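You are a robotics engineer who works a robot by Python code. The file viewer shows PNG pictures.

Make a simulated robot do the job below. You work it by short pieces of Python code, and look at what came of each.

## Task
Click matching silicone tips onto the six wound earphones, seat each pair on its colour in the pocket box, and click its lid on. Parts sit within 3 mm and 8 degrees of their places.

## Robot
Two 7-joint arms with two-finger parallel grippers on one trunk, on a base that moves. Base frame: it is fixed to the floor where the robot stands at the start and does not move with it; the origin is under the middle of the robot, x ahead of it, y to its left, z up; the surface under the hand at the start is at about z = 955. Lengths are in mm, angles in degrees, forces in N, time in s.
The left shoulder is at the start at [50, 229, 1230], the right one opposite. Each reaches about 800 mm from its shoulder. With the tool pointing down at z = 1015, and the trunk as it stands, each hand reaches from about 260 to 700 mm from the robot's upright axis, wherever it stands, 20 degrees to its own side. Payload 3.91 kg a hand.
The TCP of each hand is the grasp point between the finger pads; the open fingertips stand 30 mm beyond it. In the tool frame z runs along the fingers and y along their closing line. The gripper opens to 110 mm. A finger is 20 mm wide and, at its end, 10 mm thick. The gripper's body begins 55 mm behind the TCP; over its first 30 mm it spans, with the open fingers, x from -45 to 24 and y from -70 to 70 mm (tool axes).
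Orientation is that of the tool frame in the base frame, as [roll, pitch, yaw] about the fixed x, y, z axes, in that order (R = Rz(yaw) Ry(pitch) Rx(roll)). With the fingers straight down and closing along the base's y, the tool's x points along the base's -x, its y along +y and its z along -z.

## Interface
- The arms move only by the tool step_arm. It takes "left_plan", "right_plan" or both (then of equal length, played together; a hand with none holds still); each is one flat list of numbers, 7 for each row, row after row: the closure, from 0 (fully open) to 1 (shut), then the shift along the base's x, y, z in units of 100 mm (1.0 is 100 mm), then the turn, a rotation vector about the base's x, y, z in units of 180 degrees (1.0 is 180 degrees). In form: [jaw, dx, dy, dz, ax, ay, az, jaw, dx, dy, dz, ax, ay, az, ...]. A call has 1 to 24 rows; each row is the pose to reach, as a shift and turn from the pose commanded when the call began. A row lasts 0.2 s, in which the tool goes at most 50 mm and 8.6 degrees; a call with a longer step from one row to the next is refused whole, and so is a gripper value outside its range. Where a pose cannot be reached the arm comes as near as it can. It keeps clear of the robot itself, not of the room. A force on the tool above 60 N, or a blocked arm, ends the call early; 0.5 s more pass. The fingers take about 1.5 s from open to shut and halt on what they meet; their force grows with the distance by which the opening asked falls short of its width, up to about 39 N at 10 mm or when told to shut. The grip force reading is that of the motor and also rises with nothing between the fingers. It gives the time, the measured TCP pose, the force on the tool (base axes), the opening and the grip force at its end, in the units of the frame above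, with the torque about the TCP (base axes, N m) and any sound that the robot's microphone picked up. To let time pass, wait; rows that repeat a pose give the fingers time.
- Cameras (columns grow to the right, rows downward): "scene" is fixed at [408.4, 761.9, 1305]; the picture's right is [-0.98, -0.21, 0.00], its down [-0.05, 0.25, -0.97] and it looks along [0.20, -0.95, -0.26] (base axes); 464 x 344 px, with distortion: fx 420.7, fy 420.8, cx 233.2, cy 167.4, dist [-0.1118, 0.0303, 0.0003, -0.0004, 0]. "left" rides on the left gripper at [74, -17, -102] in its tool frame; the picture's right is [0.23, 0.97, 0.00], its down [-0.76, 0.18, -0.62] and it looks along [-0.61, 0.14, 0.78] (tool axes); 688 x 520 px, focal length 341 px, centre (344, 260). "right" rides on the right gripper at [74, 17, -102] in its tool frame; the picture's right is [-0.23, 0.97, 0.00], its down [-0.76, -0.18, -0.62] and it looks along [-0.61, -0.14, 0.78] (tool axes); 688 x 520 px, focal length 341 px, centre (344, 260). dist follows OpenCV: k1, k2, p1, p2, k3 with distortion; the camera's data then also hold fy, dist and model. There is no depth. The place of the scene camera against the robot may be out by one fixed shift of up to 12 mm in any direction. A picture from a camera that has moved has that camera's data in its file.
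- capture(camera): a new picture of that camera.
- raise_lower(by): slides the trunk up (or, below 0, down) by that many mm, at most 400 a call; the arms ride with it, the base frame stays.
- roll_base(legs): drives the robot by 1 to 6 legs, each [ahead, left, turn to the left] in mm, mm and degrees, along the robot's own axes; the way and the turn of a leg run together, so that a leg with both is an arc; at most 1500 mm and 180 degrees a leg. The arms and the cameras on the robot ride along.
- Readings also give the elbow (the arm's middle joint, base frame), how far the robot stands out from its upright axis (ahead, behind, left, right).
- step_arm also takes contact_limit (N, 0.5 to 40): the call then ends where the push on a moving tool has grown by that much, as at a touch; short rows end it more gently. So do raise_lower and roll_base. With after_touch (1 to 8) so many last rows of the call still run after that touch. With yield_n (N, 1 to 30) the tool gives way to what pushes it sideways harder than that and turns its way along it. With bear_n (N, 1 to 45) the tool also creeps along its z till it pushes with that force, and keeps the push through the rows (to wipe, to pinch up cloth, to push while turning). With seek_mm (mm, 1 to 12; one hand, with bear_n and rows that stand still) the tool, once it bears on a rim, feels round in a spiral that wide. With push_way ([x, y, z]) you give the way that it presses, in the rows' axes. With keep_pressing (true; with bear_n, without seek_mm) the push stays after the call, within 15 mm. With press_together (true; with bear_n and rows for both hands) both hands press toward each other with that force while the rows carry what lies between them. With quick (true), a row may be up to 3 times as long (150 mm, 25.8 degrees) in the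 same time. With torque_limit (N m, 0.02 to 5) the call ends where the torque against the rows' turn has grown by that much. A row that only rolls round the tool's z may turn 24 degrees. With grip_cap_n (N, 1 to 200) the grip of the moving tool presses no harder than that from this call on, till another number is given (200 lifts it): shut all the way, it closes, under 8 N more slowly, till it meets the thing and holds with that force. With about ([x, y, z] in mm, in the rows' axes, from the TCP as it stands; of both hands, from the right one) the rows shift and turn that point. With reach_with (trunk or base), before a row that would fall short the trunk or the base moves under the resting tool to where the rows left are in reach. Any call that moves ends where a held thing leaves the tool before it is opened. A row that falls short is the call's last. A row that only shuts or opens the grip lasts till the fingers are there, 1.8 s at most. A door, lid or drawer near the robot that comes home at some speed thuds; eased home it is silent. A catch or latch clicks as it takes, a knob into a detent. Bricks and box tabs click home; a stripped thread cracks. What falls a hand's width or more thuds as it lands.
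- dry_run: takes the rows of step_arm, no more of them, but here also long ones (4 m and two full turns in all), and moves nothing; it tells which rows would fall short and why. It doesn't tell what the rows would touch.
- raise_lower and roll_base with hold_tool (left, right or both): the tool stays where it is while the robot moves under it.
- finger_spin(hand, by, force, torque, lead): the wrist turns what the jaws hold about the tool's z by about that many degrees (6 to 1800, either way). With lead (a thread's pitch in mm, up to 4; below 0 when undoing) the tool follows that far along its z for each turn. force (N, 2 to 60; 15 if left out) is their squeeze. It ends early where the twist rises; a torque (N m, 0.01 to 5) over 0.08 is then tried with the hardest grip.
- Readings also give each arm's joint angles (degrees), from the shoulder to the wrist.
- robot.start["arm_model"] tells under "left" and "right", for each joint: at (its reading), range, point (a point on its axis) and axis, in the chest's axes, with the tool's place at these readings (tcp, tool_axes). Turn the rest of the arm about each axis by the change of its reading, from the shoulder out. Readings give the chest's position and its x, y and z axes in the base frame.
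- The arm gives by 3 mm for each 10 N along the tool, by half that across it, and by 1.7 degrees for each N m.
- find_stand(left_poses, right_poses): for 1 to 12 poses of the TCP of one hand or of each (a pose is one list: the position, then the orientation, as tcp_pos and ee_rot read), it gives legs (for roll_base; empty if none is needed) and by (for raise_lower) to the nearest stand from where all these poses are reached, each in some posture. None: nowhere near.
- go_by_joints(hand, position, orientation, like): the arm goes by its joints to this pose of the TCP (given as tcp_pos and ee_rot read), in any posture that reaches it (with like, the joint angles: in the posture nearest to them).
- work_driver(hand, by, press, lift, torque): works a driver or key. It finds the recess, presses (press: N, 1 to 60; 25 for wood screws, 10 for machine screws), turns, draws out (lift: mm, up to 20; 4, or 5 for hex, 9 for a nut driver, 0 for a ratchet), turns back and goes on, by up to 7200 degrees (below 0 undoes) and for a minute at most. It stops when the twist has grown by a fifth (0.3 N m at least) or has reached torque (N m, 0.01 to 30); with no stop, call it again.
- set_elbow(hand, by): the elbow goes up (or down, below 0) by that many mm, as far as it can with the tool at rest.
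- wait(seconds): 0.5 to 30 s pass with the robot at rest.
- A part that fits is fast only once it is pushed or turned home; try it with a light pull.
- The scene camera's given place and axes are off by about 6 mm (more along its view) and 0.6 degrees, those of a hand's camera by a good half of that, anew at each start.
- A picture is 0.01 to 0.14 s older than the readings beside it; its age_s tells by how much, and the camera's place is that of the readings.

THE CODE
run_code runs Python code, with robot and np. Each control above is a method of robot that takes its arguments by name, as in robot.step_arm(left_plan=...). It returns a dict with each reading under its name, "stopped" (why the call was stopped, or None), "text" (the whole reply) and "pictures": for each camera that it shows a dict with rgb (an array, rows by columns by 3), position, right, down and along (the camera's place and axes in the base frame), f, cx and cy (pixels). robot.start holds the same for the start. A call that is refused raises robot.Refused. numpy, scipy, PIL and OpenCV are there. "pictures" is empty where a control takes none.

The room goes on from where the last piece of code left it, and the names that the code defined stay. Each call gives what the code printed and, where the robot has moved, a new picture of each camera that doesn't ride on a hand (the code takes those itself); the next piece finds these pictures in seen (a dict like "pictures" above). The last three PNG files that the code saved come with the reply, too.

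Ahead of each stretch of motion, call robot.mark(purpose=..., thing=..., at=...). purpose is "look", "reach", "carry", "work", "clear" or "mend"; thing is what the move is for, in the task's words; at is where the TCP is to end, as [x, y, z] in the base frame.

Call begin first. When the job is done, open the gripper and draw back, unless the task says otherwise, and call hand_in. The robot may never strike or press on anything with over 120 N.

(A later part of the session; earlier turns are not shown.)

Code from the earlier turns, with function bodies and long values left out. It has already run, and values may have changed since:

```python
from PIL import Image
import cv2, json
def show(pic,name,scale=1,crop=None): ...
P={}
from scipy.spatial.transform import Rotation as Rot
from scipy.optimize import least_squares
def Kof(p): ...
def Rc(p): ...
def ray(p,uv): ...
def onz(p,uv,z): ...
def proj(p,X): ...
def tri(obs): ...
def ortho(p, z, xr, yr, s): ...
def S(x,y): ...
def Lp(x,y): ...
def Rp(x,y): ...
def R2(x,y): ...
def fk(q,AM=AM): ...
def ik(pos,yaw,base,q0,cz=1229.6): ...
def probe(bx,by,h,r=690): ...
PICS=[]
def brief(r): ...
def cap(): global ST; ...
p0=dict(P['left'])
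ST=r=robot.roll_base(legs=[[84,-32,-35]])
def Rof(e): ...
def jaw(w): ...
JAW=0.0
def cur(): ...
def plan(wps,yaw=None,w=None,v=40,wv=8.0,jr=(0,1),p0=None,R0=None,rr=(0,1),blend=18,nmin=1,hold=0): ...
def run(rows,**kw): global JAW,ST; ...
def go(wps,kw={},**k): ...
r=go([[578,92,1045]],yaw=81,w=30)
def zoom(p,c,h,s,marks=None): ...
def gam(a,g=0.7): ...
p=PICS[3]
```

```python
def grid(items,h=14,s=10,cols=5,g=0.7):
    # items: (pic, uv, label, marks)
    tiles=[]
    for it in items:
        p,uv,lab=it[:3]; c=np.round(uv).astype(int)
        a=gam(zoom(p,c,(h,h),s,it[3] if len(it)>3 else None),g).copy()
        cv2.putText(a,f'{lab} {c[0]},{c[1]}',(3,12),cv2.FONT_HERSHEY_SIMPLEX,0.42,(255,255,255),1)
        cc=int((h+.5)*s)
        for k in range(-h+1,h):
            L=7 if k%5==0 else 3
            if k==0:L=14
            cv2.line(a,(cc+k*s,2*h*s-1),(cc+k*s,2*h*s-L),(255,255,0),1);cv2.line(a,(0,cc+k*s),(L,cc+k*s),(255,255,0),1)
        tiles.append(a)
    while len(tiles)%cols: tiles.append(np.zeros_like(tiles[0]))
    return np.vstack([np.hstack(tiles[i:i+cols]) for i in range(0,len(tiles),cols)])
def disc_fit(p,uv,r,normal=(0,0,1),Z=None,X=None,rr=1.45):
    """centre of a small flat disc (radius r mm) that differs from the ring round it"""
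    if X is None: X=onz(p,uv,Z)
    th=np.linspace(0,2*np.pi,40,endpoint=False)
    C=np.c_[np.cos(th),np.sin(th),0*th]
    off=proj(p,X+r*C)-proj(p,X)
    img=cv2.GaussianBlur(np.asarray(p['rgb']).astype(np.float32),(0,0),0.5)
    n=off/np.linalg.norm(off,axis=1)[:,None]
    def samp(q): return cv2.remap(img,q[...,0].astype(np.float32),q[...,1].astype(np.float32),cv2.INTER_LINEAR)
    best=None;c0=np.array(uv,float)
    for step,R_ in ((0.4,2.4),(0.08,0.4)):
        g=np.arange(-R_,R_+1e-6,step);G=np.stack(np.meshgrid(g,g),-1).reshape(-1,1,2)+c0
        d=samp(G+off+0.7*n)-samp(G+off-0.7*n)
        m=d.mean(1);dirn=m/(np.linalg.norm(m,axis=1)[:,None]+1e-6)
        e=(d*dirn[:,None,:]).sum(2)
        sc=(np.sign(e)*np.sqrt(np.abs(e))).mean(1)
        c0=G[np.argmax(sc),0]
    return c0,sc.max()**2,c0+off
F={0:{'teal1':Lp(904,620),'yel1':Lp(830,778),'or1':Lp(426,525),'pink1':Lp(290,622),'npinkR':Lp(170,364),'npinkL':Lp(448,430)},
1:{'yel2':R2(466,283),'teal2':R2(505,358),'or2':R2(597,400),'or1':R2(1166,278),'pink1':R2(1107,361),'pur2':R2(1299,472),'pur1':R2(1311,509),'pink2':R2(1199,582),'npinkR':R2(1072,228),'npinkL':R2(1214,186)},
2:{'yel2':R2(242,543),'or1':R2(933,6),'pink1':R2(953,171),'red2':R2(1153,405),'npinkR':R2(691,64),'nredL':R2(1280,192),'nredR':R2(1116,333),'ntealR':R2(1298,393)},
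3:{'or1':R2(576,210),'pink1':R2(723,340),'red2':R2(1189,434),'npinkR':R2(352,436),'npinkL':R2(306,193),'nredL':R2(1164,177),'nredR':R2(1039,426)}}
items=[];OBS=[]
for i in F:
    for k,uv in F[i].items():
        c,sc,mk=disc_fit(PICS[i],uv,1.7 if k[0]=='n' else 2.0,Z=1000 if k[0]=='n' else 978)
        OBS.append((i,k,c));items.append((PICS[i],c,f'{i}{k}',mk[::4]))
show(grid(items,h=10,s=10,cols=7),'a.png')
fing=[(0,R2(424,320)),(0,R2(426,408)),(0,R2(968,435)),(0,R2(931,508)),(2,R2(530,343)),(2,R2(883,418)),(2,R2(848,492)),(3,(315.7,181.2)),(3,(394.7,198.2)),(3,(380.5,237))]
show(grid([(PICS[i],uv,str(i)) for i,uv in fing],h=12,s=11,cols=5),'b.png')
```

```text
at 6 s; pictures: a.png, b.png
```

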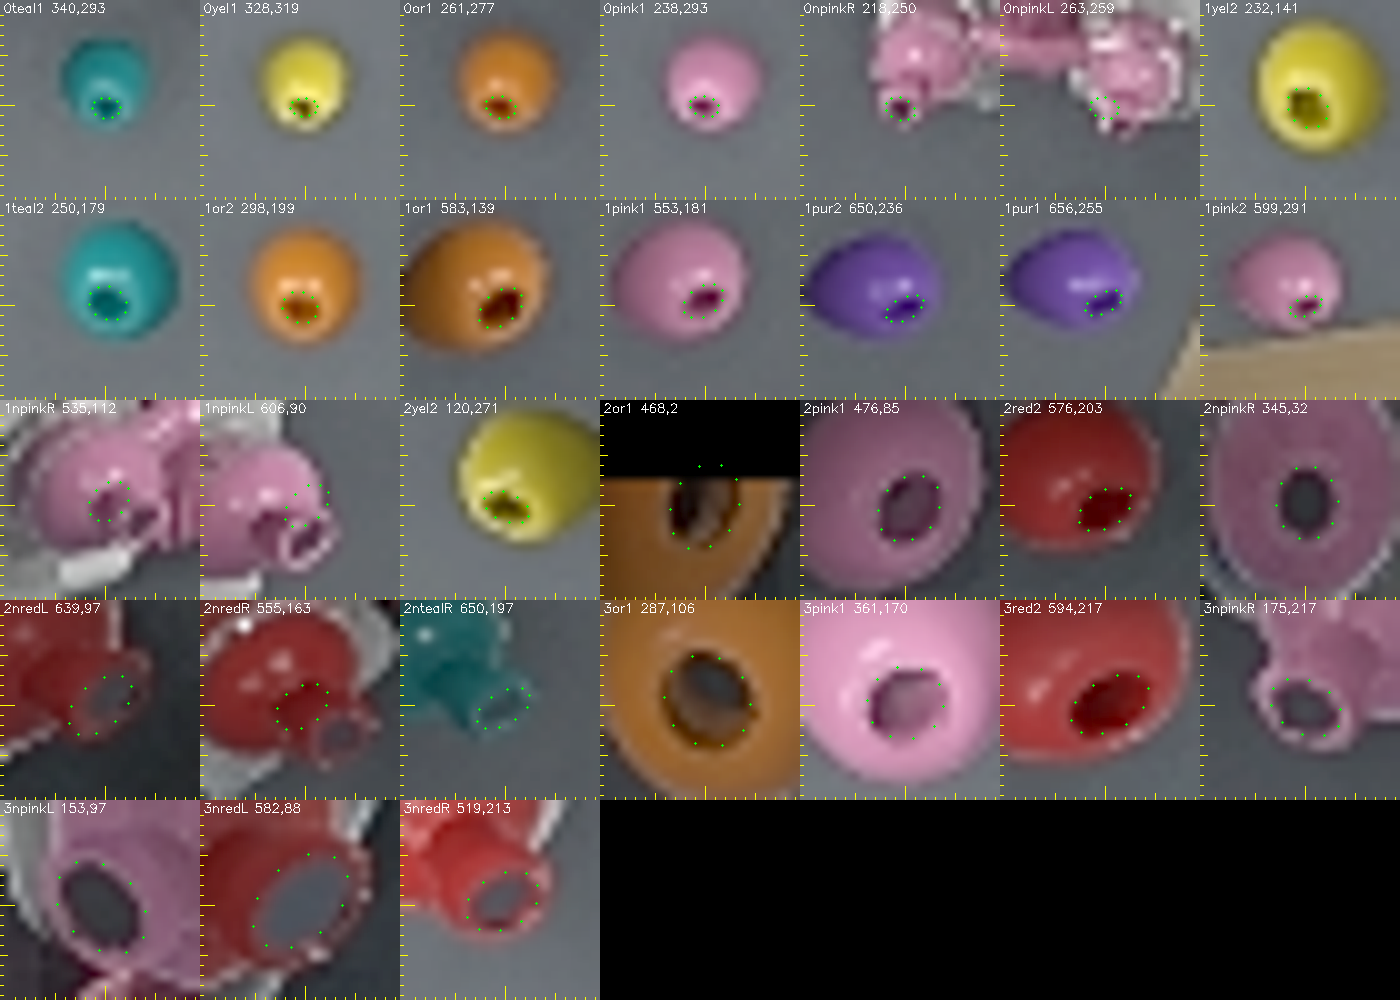

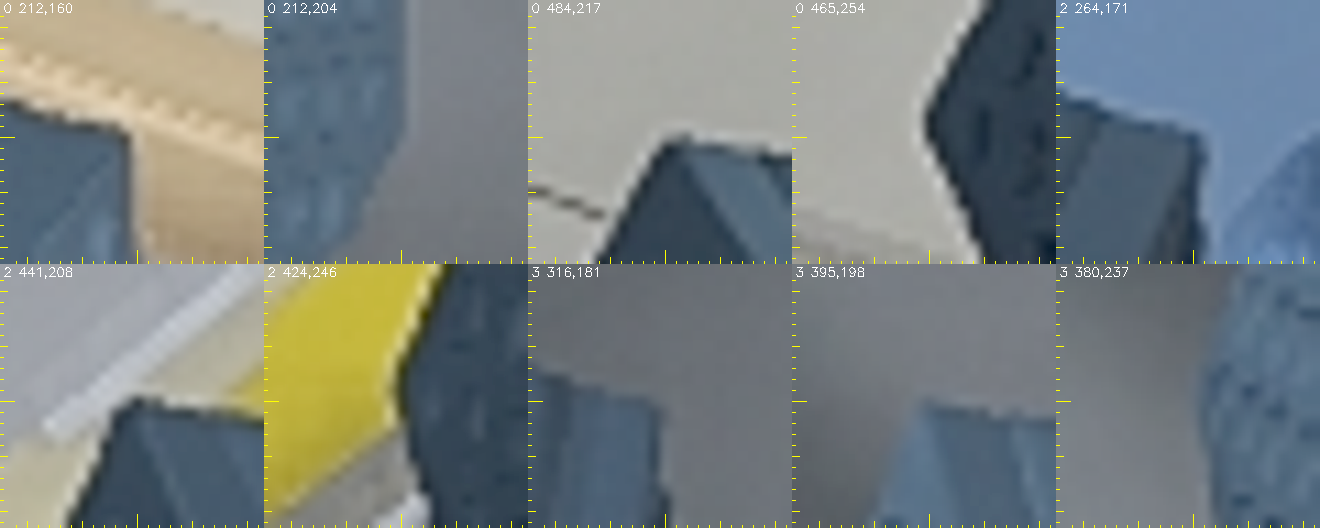

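```python
fix={(0,'npinkL'):(264.7,261),(1,'npinkR'):(538.6,113.7),(1,'npinkL'):(606,93.7),(2,'nredR'):(558.8,166),(2,'nredL'):(640,96.3),(2,'ntealR'):(649.7,197.3)}
OBS=[(i,k,np.array(fix.get((i,k),c))) for i,k,c in OBS if (i,k)!=(2,'or1')]
FO=[(110.1,1,-1,(211.2,159.6)),(110.1,-1,-1,(212.3,203.7)),(110.1,1,1,(484.2,216.8)),(110.1,-1,1,(464.6,253)),(70.3,1,-1,(264.4,170.8)),(70.3,1,1,(440.3,207.9)),(70.3,-1,1,(423.6,245)),(30.6,1,-1,(315.4,181.2)),(30.6,1,1,(394.3,198.1)),(30.6,-1,1,(380.2,235.5))]
CG=np.array([73.8,-17.4,-102.0])
RG=Rot.from_matrix([(Rc(p)@Rof(p['rot']).as_matrix()).T for p in PICS]).mean()   # cam->tool
def toolread(p):
    Rr=Rof(p['rot']); Rk=Rot.from_matrix(Rc(p).T)*RG.inv()
    Rm=Rot.concatenate([Rr,Rk]).mean()
    return 0.5*(p['tcp']+np.array(p['position'])-Rk.apply(CG)),Rm
def mkcam(t,R,cc,rc,f=340.9,rgb=None):
    M=(R*rc).as_matrix()
    return dict(position=t+R.apply(cc),right=M[:,0],down=M[:,1],along=M[:,2],f=f,cx=343.5,cy=259.5,rgb=rgb)
def pj(t,R,cc,rc,X):
    c=(R*rc).inv().apply(X-(t+R.apply(cc)))
    return 340.9*c[...,:2]/c[...,2:]+[343.5,259.5]
def BA(OBS,verbose=True,sp=0.5,sr=0.1):
    global CC,RC,PT,POSE,ZT,ZN,FD
    ids=sorted({o[0] for o in OBS});names=sorted({o[1] for o in OBS})
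    rd={i:toolread(PICS[i]) for i in ids}
    X0=[]
    for k in names:
        o=[x for x in OBS if x[1]==k][-1]
        X0.append(onz(PICS[o[0]],o[2],1000 if k[0]=='n' else 978))
    x0=np.r_[np.zeros(6),[978,1000],[10,30,0],np.zeros(6*len(ids)),np.ravel(X0)]
    oi=np.array([ids.index(o[0]) for o in OBS]);ok=np.array([names.index(o[1]) for o in OBS]);ouv=np.array([o[2] for o in OBS])
    T0=np.array([rd[i][0] for i in ids]);R0=Rot.concatenate([rd[i][1] for i in ids])
    isn=np.array([k[0]=='n' for k in names]);free=np.array([k[0]=='_' for k in names])
    fo=np.array([f[:3] for f in FO]);fuv=np.array([f[3] for f in FO])
    def un(x):
        d=x[11:11+6*len(ids)].reshape(-1,6)
        return CG+x[:3],Rot.from_rotvec(x[3:6],degrees=True)*RG,d,T0+d[:,:3],Rot.from_rotvec(d[:,3:],degrees=True)*R0,x[11+6*len(ids):].reshape(-1,3)
    def res(x,parts=False):
        cc,rc,d,T,R,X=un(x)
        e=pj(T[oi],R[oi],cc,rc,X[ok])-ouv
        Fp=np.c_[fo[:,1]*x[8],fo[:,2]*(fo[:,0]/2+x[10]),np.full(len(fo),x[9])]
        ef=pj(np.zeros(3),Rot.identity(),cc,rc,Fp)-fuv
        if parts: return e,ef
        return np.r_[e.ravel()/0.35,ef.ravel()/0.5,d[:,:3].ravel()/sp,d[:,3:].ravel()/sr,x[:3]/3,x[3:6]/0.4,(x[8]-10)/0.5,(x[9]-30)/0.3,x[10]/0.5,(X[:,2]-np.where(isn,x[7],x[6]))[~free]/0.15]
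    s=least_squares(res,x0,loss='soft_l1',f_scale=2.0)
    CC,RC,d,T,R,X=un(s.x);PT=dict(zip(names,X));POSE={i:(T[j],R[j]) for j,i in enumerate(ids)};ZT,ZN=s.x[6:8];FD=s.x[8:11]
    if verbose:
        e,ef=res(s.x,True);cov=np.sqrt(np.diag(np.linalg.inv(s.jac.T@s.jac)))
        print('cc',CC.round(2),'drot',[round(v,2) for v in s.x[3:6]],'ZT,ZN',[round(v,2) for v in s.x[6:8]],'finger',[round(v,2) for v in FD],'sd',[round(v,2) for v in cov[:8]])
        print('rms',e.std().round(2),ef.std().round(2),'worst',[(OBS[j][0],OBS[j][1],e[j].round(1)) for j in np.argsort(-np.abs(e).max(1))[:3]])
        print({i:[round(v,2) for v in d[j]] for j,i in list(enumerate(ids))[-4:]})
        print({k:v.round(1).tolist() for k,v in PT.items()})
BA(OBS)
```

```text
cc [ 69.5 -18.5 -93.8] drot [np.float64(0.11), np.float64(0.2), np.float64(0.19)] ZT,ZN [np.float64(974.4), np.float64(997.52)] finger [np.float64(9.63), np.float64(29.95), np.float64(0.87)] sd [np.float64(0.43), np.float64(0.32), np.float64(0.57), np.float64(0.1), np.float64(0.14), np.float64(0.09), np.float64(0.93), np.float64(0.79)]
rms 0.08 0.32 worst [(2, 'nredL', array([-0. , -0.3])), (0, 'npinkL', array([-0.2,  0.1])), (0, 'npinkR', array([ 0.2, -0.2]))]
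{0: [np.float64(0.02), np.float64(0.04), np.float64(-0.04), np.float64(0.02), np.float64(0.0), np.float64(0.0)], 1: [np.float64(-0.09), np.float64(0.01), np.float64(0.1), np.float64(0.01), np.float64(-0.0), np.float64(-0.02)], 2: [np.float64(0.2), np.float64(0.01), np.float64(-0.06), np.float64(0.0), np.float64(-0.02), np.float64(0.07)], 3: [np.float64(-0.12), np.float64(-0.06), np.float64(0.0), np.float64(0.02), np.float64(0.02), np.float64(-0.03)]}
{'npinkL': [498.7, 126.6, 997.5], 'npinkR': [494.7, 72.8, 997.5], 'nredL': [660.3, 141.9, 997.5], 'nredR': [657.8, 87.9, 997.5], 'ntealR': [733.1, 108.8, 997.5], 'or1': [546.7, 121.4, 974.4], 'or2': [502.3, -169.6, 974.4], 'pink1': [583.1, 93.4, 974.4], 'pink2': [779.5, 149.2, 974.4], 'pur1': [736.9, 211.1, 974.4], 'pur2': [702.7, 200.2, 974.4], 'red2': [715.0, 75.8, 974.4], 'teal1': [551.4, 229.9, 974.4], 'teal2': [461.9, -205.5, 974.4], 'yel1': [606.8, 224.0, 974.4], 'yel2': [420.6, -201.0, 974.4]}
at 6 s; pictures: none, as the robot has not moved
```

```python
np.set_printoptions(precision=2,suppress=True,linewidth=160,legacy='1.25')
def cal(i):
    p=PICS[i]
    t,R=POSE[i] if i in POSE else toolread(p)
    return mkcam(t,R,CC,RC,rgb=p['rgb'])
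C=[cal(i) for i in range(4)]
# board height from lettering & lid outline
def ncc(a,b):
    a=a.astype(float).mean(2);b=b.astype(float).mean(2);a=cv2.GaussianBlur(a,(0,0),2);b=cv2.GaussianBlur(b,(0,0),2);a-=a.mean();b-=b.mean();return (a*b).sum()/np.sqrt((a*a).sum()*(b*b).sum())
for z in np.arange(962,968.1,0.5):
    print(z,round(ncc(ortho(C[0],z,(430,455),(125,150),4),ortho(C[3],z,(430,455),(125,150),4)),3),round(ncc(ortho(C[1],z,(430,450),(125,145),4),ortho(C[3],z,(430,450),(125,145),4)),3))
def ring(X,r,z,n=24):
    th=np.linspace(0,2*np.pi,n,endpoint=False);return np.c_[X[0]+r*np.cos(th),X[1]+r*np.sin(th),np.full(n,z)]
its=[]
for i,k in [(3,'or1'),(3,'pink1'),(3,'red2'),(2,'pink1'),(2,'red2'),(2,'yel2'),(1,'or1'),(1,'pur2')]:
    X=PT[k]; its.append((C[i],proj(C[i],X-[0,0,5]),k,proj(C[i],np.vstack([ring(X,6.2,965.5,40),ring(X,2.0,974.4)]))))
show(grid(its,h=17,s=10,cols=4),'a.png')
show(np.hstack([ortho(C[i],965,(410,480),(110,230),5) for i in (0,3)]),'b.png')
show(gam(ortho(C[1],966,(370,830),(-290,300),2.4)),'c.png')
```

```text
962.0 -0.058 -0.227
962.5 0.052 -0.143
963.0 0.142 -0.06
963.5 0.215 0.013
964.0 0.278 0.071
964.5 0.338 0.123
965.0 0.42 0.185
965.5 0.552 0.263
966.0 0.718 0.347
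966.5 0.829 0.401
967.0 0.802 0.394
967.5 0.668 0.329
968.0 0.528 0.242
at 6 s; pictures: a.png, b.png, c.png
```

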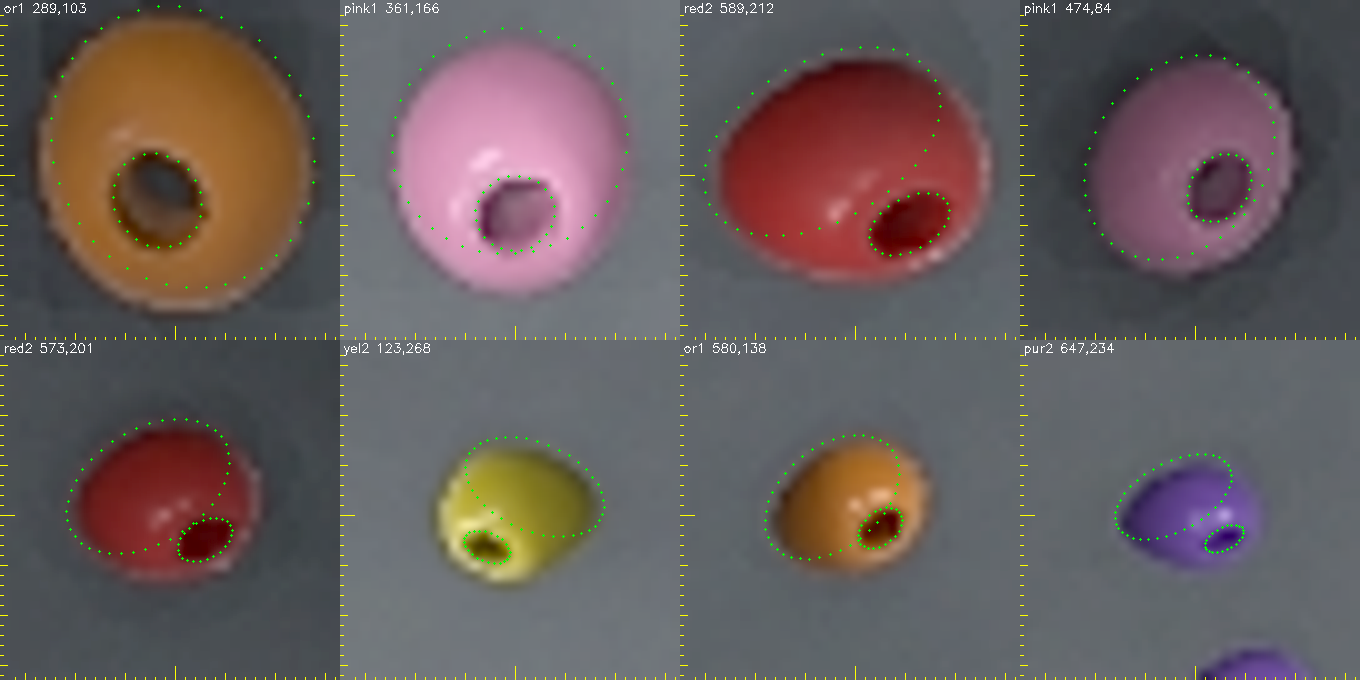

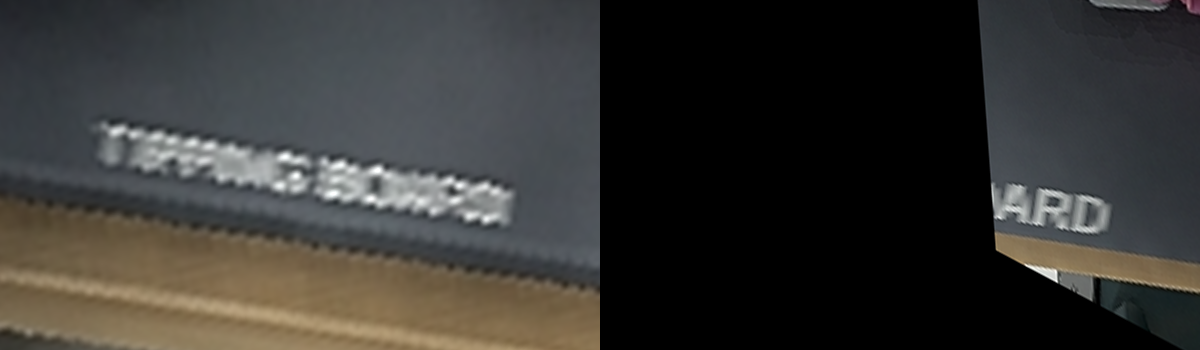

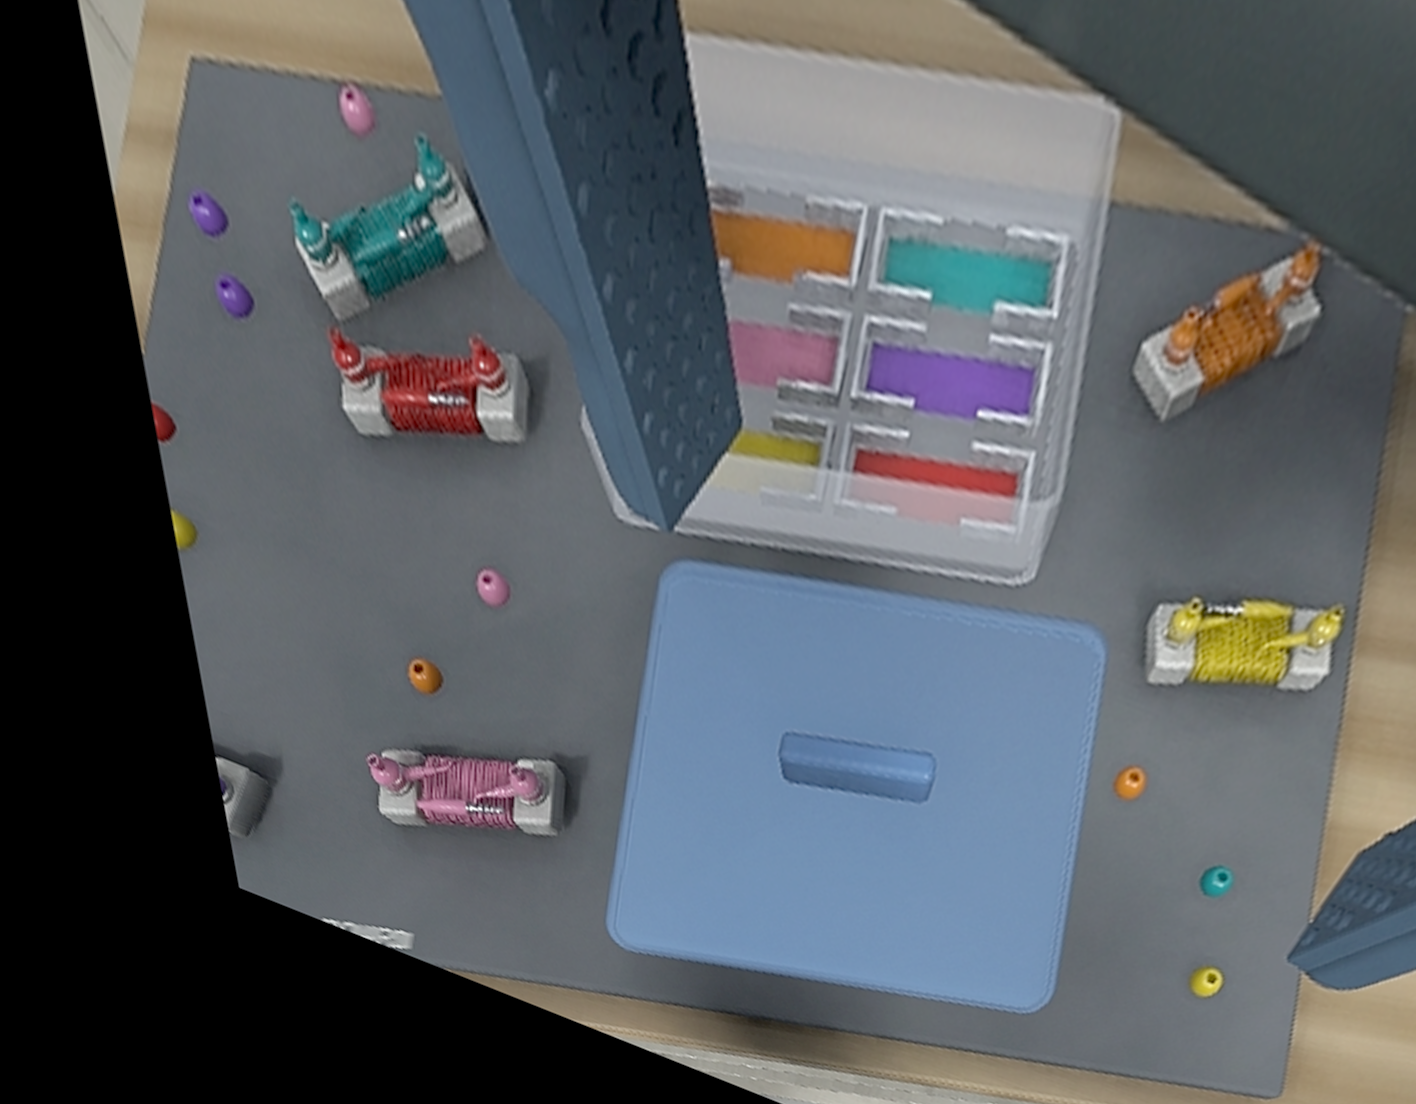

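```python
t,R=POSE[3];print(t,R.as_euler('xyz',degrees=True))
X=PT['pink1']
robot.mark(purpose='reach',thing='pink silicone tip',at=[X[0],X[1],997.5])
r=go([[X[0],X[1],1015],[X[0],X[1],998.5]],yaw=81,w=24,p0=t,R0=R,v=18)
p=cap();i=len(PICS)-1
c=cal(i);print(toolread(p)[0])
show(gam(np.array(Image.fromarray(p['rgb']).resize((1376,1040),Image.BICUBIC))),'a.png')
def predict(i,names=None):
    c=cal(i);out={}
    for k,X in PT.items():
        if names and k not in names: continue
        uv=proj(c,X)
        if 8<uv[0]<680 and 8<uv[1]<280+uv[0]*0.14 and (X-c['position'])@c['along']>0: out[k]=uv
    return out
def detect(i,names=None,shift=(0,0),fn='b.png',h=12):
    c=cal(i);new=[];items=[]
    for k,uv in predict(i,names).items():
        cc,sc,mk=disc_fit(c,uv+shift,1.6 if k[0]=='n' else 2.0,X=PT[k])
        new.append((i,k,cc));items.append((c,cc,f'{k} {sc:.0f}',np.vstack([mk[::4]])))
        print(k,cc,cc-uv,round(sc))
    if items and fn: show(grid(items,h=h,s=10,cols=min(5,len(items))),fn)
    return new
new=detect(i)
```

```text
[ 577.36   92.65 1044.27] [-179.75    0.08   81.23]
t 7.4 stop None | pos [583.6, 93.2, 1000.5] rot [179.8, -0.1, 80.9] F [0.3, 0.1, 0.3] T [0.0, 0.02, 0.0] w 24.0 g 0.0
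   > left joints allow a turn about the tool's z of: [130.0, -200.0]
[ 582.96   92.65 1000.38]
npinkL [ 58.77 136.77] [-2.8   0.24] 33
npinkR [111.23 280.48] [-2.72  1.28] 95
nredL [647.7  119.76] [ 0.96 -0.4 ] 26
nredR [551.13 271.65] [0.48 1.28] 32
or1 [251.06 138.97] [-2.    0.32] 63
pink1 [350.15 214.84] [-0.24  0.96] 99
red2 [637.92 265.  ] [1.12 0.72] 64
at 7 s; pictures: scene, a.png, b.png
```

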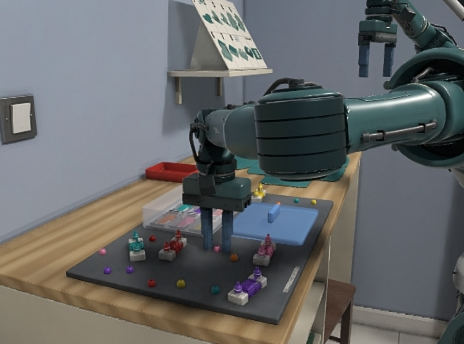

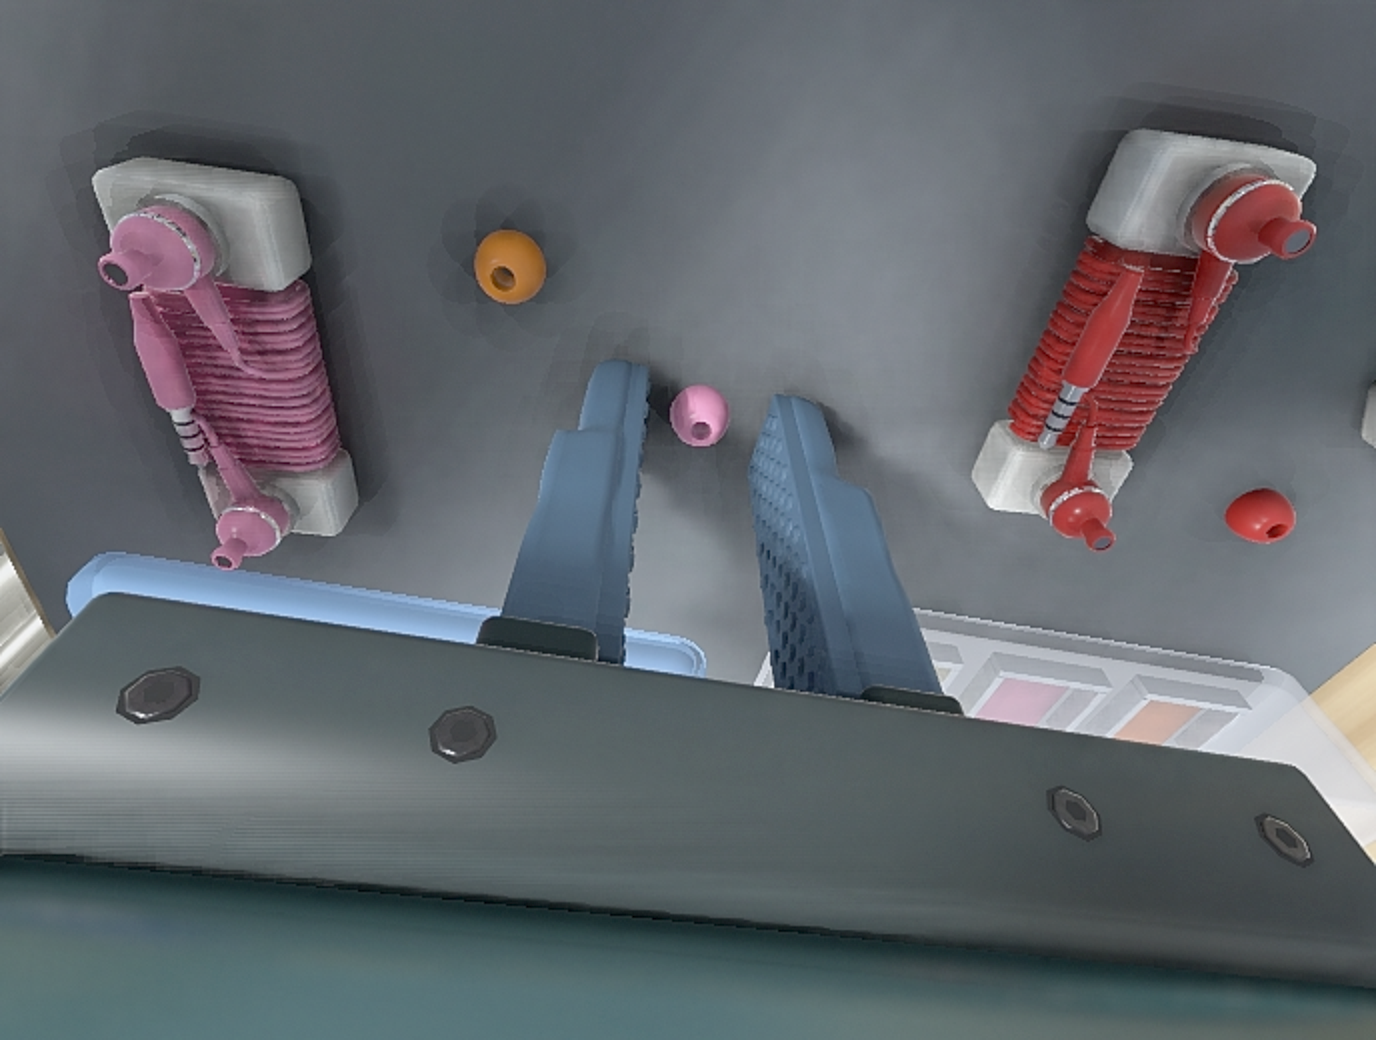

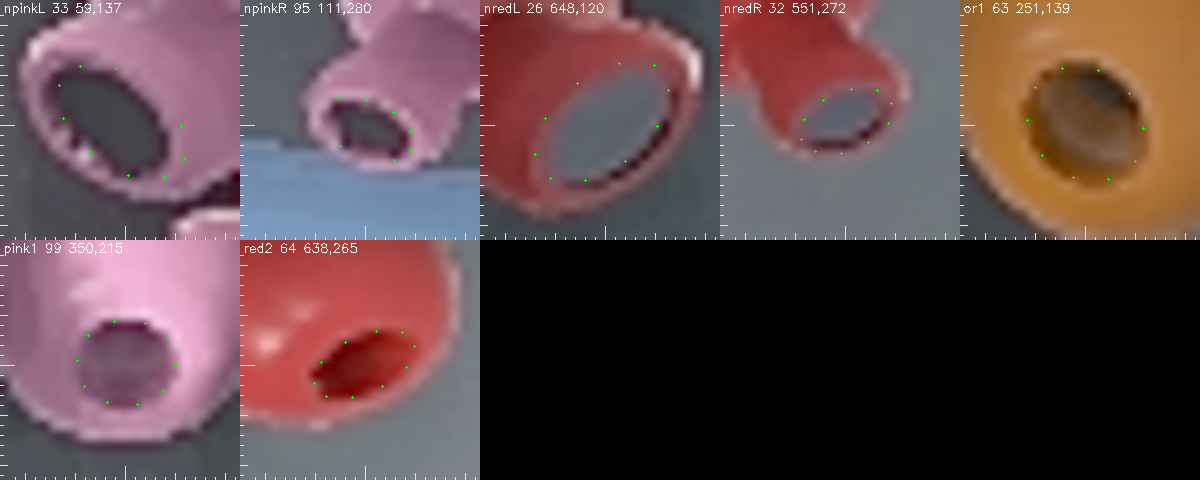

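```python
_df=disc_fit
def disc_fit2(p,uv,r,X,R_=5.0):
    th=np.linspace(0,2*np.pi,48,endpoint=False)
    Cc=np.c_[np.cos(th),np.sin(th),0*th]
    off=proj(p,X+r*Cc)-proj(p,X)
    img=cv2.GaussianBlur(np.asarray(p['rgb']).astype(np.float32),(0,0),0.5)
    tg=np.roll(off,-1,0)-np.roll(off,1,0);n=np.c_[tg[:,1],-tg[:,0]];n/=np.linalg.norm(n,axis=1)[:,None];n*=np.sign((n*off).sum(1))[:,None]
    def samp(q): return cv2.remap(img,q[...,0].astype(np.float32),q[...,1].astype(np.float32),cv2.INTER_LINEAR)
    c0=np.array(uv,float)
    for step,Rr in ((0.33,R_),(0.06,0.42)):
        g=np.arange(-Rr,Rr+1e-6,step);G=np.stack(np.meshgrid(g,g),-1).reshape(-1,1,2)+c0
        d=samp(G+off+0.8*n)-samp(G+off-0.8*n)
        m=d.mean(1);dirn=m/(np.linalg.norm(m,axis=1)[:,None]+1e-6)
        e=(d*dirn[:,None,:]).sum(2)
        sc=(np.sign(e)*np.sqrt(np.abs(e))).mean(1)
        c0=G[np.argmax(sc),0]
    return c0,sc.max()**2,c0+off
def detect(i,names=None,shift=(0,0),fn='b.png',h=12,R_=5.0,pr=True):
    c=cal(i);new=[];items=[]
    for k,uv in predict(i,names).items():
        cc,sc,mk=disc_fit2(c,uv+shift,1.5 if k[0]=='n' else 2.0,PT[k],R_)
        new.append((i,k,cc));items.append((c,cc,f'{k} {sc:.0f}',np.vstack([mk[::4]])))
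        if pr: print(k,cc,cc-uv,round(sc))
    if items and fn: show(grid(items,h=h,s=10,cols=min(5,len(items))),fn)
    return new
new=detect(4)
OBS+=new
BA(OBS,sp=0.6)
print(POSE[4][0],POSE[4][1].as_euler('xyz',degrees=True))
```

```text
npinkL [ 57.5  136.48] [-4.07 -0.05] 88
npinkR [111.32 280.41] [-2.63  1.21] 117
nredL [647.95 119.9 ] [ 1.21 -0.26] 33
nredR [551.14 271.85] [0.49 1.48] 35
or1 [251.09 138.87] [-1.97  0.22] 70
pink1 [350.13 214.88] [-0.26  1.  ] 108
red2 [637.89 265.01] [1.09 0.73] 72
cc [ 69.53 -18.49 -93.75] drot [0.1, 0.19, 0.18] ZT,ZN [974.91, 997.98] finger [9.63, 29.95, 0.86] sd [0.42, 0.32, 0.57, 0.1, 0.13, 0.09, 0.85, 0.75]
rms 0.11 0.32 worst [(2, 'nredL', array([-0. , -0.4])), (4, 'pink1', array([-0.3, -0.2])), (1, 'pink1', array([-0.1,  0.3]))]
{1: [-0.07, 0.13, 0.19, 0.03, -0.01, -0.01], 2: [0.15, 0.12, 0.08, -0.01, -0.01, 0.07], 3: [-0.35, -0.04, 0.27, -0.0, 0.02, -0.03], 4: [0.16, -0.24, -0.6, 0.03, 0.0, -0.01]}
{'npinkL': [498.5, 126.7, 997.9], 'npinkR': [494.6, 72.9, 998.0], 'nredL': [659.8, 141.9, 997.9], 'nredR': [657.4, 87.9, 998.0], 'ntealR': [732.7, 108.9, 998.0], 'or1': [546.5, 121.4, 974.9], 'or2': [502.3, -169.3, 974.9], 'pink1': [583.0, 93.5, 974.9], 'pink2': [779.2, 149.4, 974.9], 'pur1': [736.6, 211.2, 974.9], 'pur2': [702.4, 200.3, 974.9], 'red2': [714.6, 75.9, 974.9], 'teal1': [551.2, 229.8, 974.9], 'teal2': [461.9, -205.0, 974.9], 'yel1': [606.6, 223.9, 974.9], 'yel2': [420.7, -200.6, 974.9]}
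[583.12  92.41 999.78] [179.81  -0.16  80.94]
at 7 s; pictures: b.png
```

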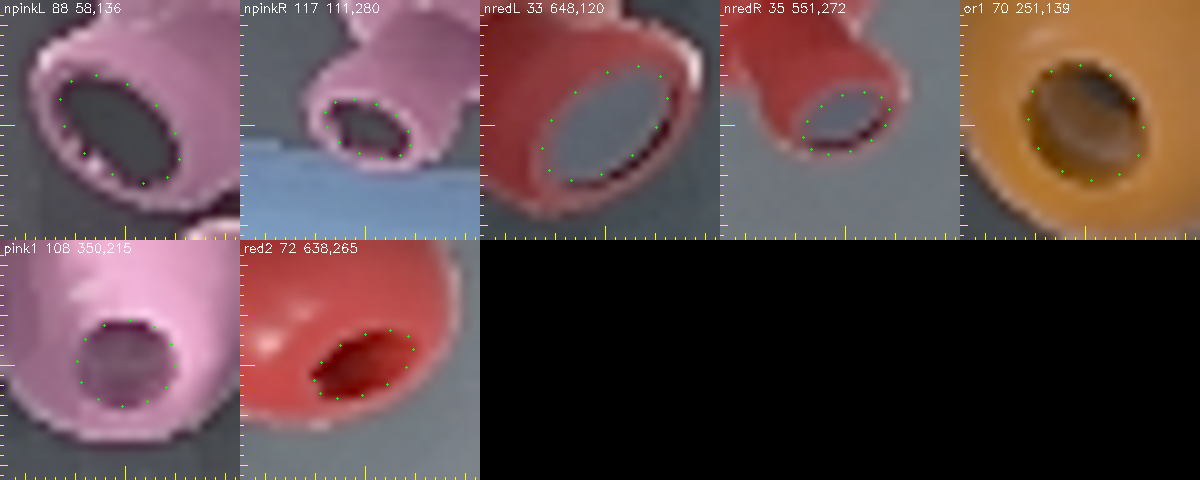

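```python
robot.mark(purpose='reach',thing='pink silicone tip',at=[583,93.3,997.8])
r=run([[jaw(21),0,0.005,-0.012,0,0,0],[jaw(18),0,0.008,-0.02,0,0,0],[1,0,0.008,-0.02,0,0,0]],grip_cap_n=20)
p=cap();i=len(PICS)-1
print(toolread(p)[0])
new=detect(i)
show(gam(zoom(p,(350,210),(60,45),10)),'a.png')
```

```text
t 8.8 stop None | pos [584.0, 94.0, 998.3] rot [179.8, -0.2, 81.0] F [-0.2, -0.2, -0.4] T [-0.01, 0.02, 0.01] w 11.1 g 19.4
   > left joints allow a turn about the tool's z of: [130.0, -200.0]
[583.58  93.71 998.04]
npinkL [ 53.9  140.87] [ 0.07 -1.91] 97
npinkR [109.4 285.2] [ 0.82 -0.59] 119
nredL [652.01 124.6 ] [ 4.12 -2.63] 33
nredR [553.46 276.8 ] [ 2.98 -0.8 ] 34
or1 [250.43 142.55] [ 1.15 -1.58] 77
pink1 [349.2  219.02] [ 0.73 -0.68] 16
red2 [640.26 269.04] [ 2.86 -1.1 ] 77
at 9 s; pictures: scene, b.png, a.png
```

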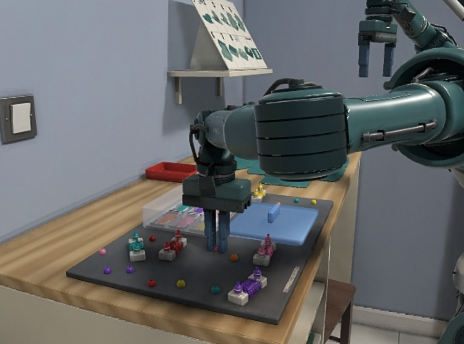

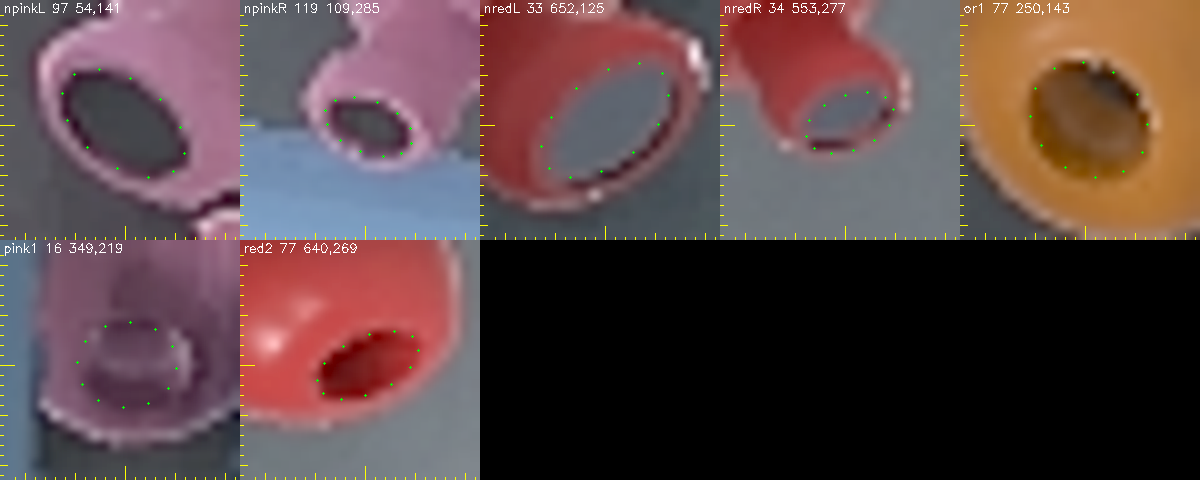

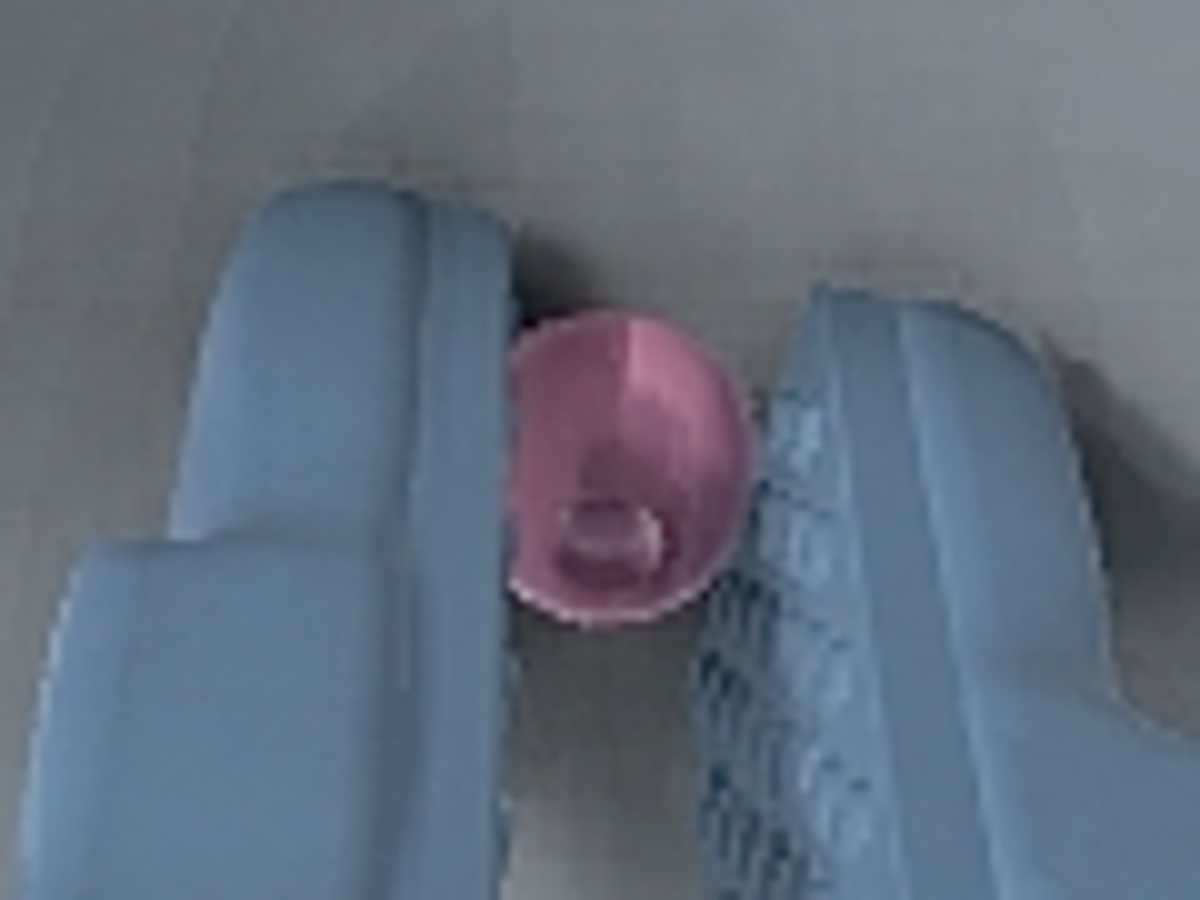

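```python
OBS+=[o for o in new if o[1]!='pink1']
BA(OBS,verbose=False,sp=0.6)
t,R=POSE[5];print(t,R.as_euler('xyz',degrees=True))
HELD=R.inv().apply(PT['pink1']-t);print('tip top in tool',HELD)
def tipfromuv(uv,z):
    d=RC.apply([(uv[0]-343.5)/340.9,(uv[1]-259.5)/340.9,1]);return CC+d*(z-CC[2])/d[2]
print(tipfromuv([o for o in new if o[1]=='pink1'][0][2],HELD[2]))
GONE={'pink1'}
N=PT['npinkR']
robot.mark(purpose='carry',thing='pink silicone tip onto pink earphone',at=[N[0],N[1],1025])
r=go([[t[0],t[1],1046],[N[0]+10,N[1]+2,1054],[N[0],N[1],1046]],yaw=81,p0=t,R0=R,v=30)
p=cap();i=len(PICS)-1
print(toolread(p)[0])
new=detect(i,[k for k in PT if k not in GONE])
show(gam(np.array(Image.fromarray(p['rgb']).resize((1376,1040),Image.BICUBIC))),'a.png')
```

```text
[583.2   93.2  997.81] [179.83  -0.21  80.98]
tip top in tool [ 0.28 -0.14 23.02]
[ 0.03 -0.4  23.02]
t 10.9 stop None | pos [494.9, 73.4, 1046.2] rot [179.9, 0.3, 80.9] F [-0.6, -0.6, 0.3] T [-0.03, 0.0, 0.0] w 11.0 g 18.9
   > left joints allow a turn about the tool's z of: [150.0, -190.0]
[ 494.87   72.81 1045.74]
npinkL [372.61  53.2 ] [ 0.94 -0.5 ] 66
npinkR [349.43 189.12] [ 0.34 -0.5 ] 56
or1 [479.79  68.41] [ 0.94 -0.11] 65
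at 11 s; pictures: scene, b.png, a.png
```

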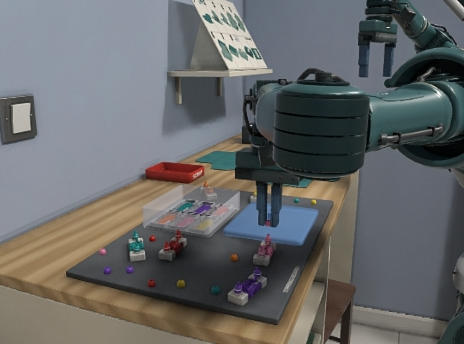

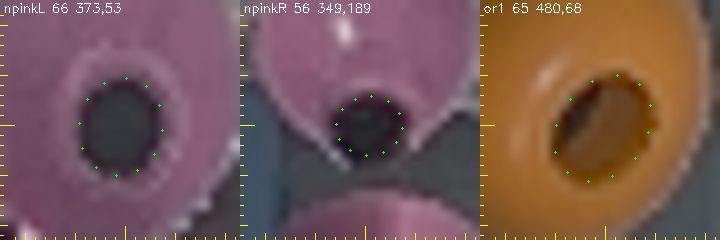

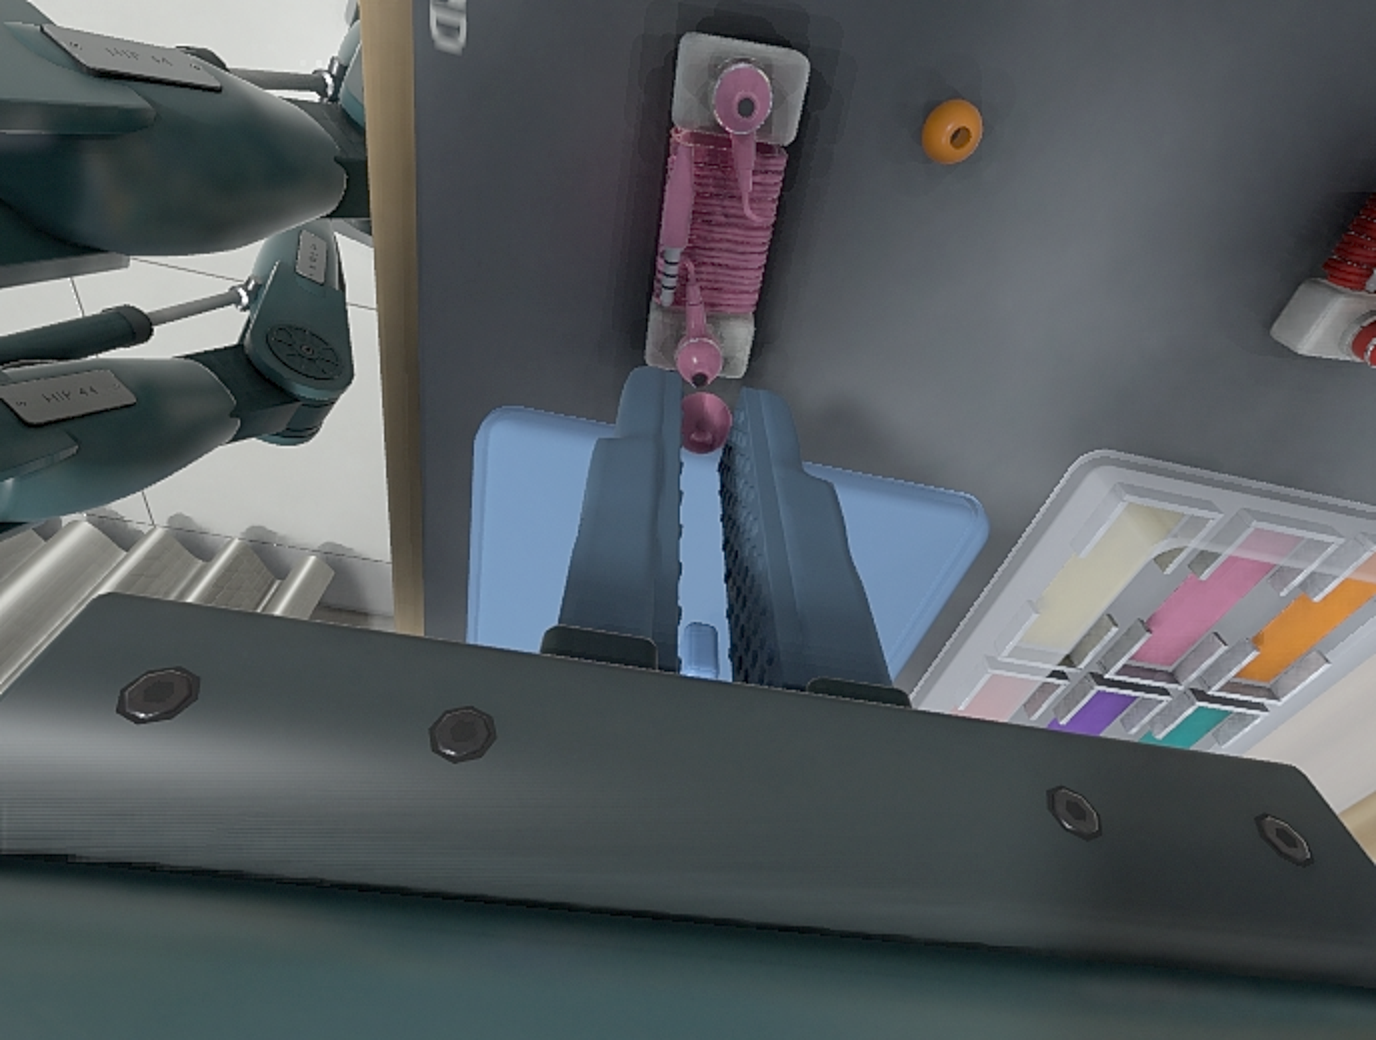

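```python
from scipy.spatial import ConvexHull
OBS+=new
BA(OBS,verbose=False,sp=0.6)
def hull_pts(c,X,prof,Rm=None,n=48):
    th=np.linspace(0,2*np.pi,72,endpoint=False)
    pts=np.vstack([np.c_[r*np.cos(th),r*np.sin(th),np.full(72,-d)] for d,r in prof])
    if Rm is not None: pts=Rm.apply(pts)
    uv=proj(c,X+pts);H=ConvexHull(uv);return uv[H.vertices],H.equations
def prof_of(a):
    Rr,H,rt,pw=a
    d=np.linspace(0,H,14)
    return list(zip(d,rt+(Rr-rt)*(1-(1-d/H)**pw)**(1/pw)))
def edge_pts(c,poly,eq,col,n=48,L=3.5):
    cen=poly.mean(0);th=np.linspace(0,2*np.pi,n,endpoint=False);D=np.c_[np.cos(th),np.sin(th)]
    num=-(eq[:,:2]@cen+eq[:,2]);den=D@eq[:,:2].T
    rad=np.where(den>1e-6,num/np.maximum(den,1e-6),1e9).min(1)
    s=np.arange(-L,L+.01,0.1)
    q=cen+D[:,None,:]*(rad[:,None]+s)[...,None]
    img=np.asarray(c['rgb']).astype(np.float32)
    v=cv2.remap(img,q[...,0].astype(np.float32),q[...,1].astype(np.float32),cv2.INTER_LINEAR)
    vin=v[:,:8].mean(1);vout=v[:,-8:].mean(1)
    ch=lambda x:x-x.mean(-1,keepdims=True)
    dd=ch(vin)-ch(vout);mag=np.linalg.norm(dd,axis=1)
    a=((ch(v)-ch(vout)[:,None])*dd[:,None]).sum(2)/(mag**2+1e-6)[:,None]
    e=s[0]+np.clip(a,0,1).sum(1)*0.1-0.05
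    return cen+D*(rad+e)[:,None],mag
A0=np.array([6.0,8.0,2.6,2.0])
data=[]
for i,k in [(3,'or1'),(3,'pink1'),(3,'red2'),(4,'or1'),(4,'pink1'),(4,'red2'),(5,'red2'),(5,'or1'),(6,'or1'),(2,'red2'),(2,'pink1')]:
    c=cal(i);poly,eq=hull_pts(c,PT[k],prof_of(A0));E,m=edge_pts(c,poly,eq,None);data.append((c,PT[k],E[m>15]))
def sd(eq,E): return (E@eq[:,:2].T+eq[:,2]).max(1)
s=least_squares(lambda a:np.concatenate([sd(hull_pts(c,X,prof_of(a))[1],E) for c,X,E in data]),A0,loss='soft_l1',f_scale=0.3)
print(s.x,s.fun.std());PROF=prof_of(s.x);HT=s.x[1]
TOOLCAM=lambda rgb: mkcam(np.zeros(3),Rot.identity(),CC,RC,rgb=rgb)
FLIP=Rot.from_euler('x',180,degrees=True)
def heldfit(p,H0):
    c=TOOLCAM(p['rgb']);H=np.array(H0,float)
    for it in range(3):
        poly,eq=hull_pts(c,H,PROF,FLIP);E,m=edge_pts(c,poly,eq,None,L=3.0)
        ok=(m>10)&(E[:,0]>344.5)
        s=least_squares(lambda x:sd(hull_pts(c,np.r_[x,H0[2]],PROF,FLIP)[1],E[ok]),H[:2],loss='soft_l1',f_scale=0.3,diff_step=None,x_scale=1.0)
        H=np.r_[s.x,H0[2]]
    return H,s.fun.std(),E[ok],hull_pts(c,H,PROF,FLIP)[0]
its=[]
for j in (5,6):
    H,e,E,poly=heldfit(PICS[j],HELD);print(H,e);its.append((PICS[j],(352,211),'E',E));its.append((PICS[j],(352,211),'m',poly))
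show(grid(its,h=22,s=8,cols=4),'a.png')
t,R=POSE[6];print(t,R.as_euler('xyz',degrees=True))
bot=t+R.apply(H+[0,0,HT]);print('tip bottom',bot,'nozzle',PT['npinkR'],'delta',PT['npinkR']-bot)
```

```text
[5.9  7.89 2.5  2.25] 0.24558993738423432
[ 0.11  0.2  23.02] 0.28131201509168763
[ 0.33  0.24 23.02] 0.27801373648411953
[ 494.74   72.7  1045.79] [179.89   0.36  81.02]
tip bottom [ 495.06   72.78 1014.87] nozzle [494.81  73.01 997.91] delta [ -0.25   0.23 -16.97]
at 11 s; pictures: a.png
```

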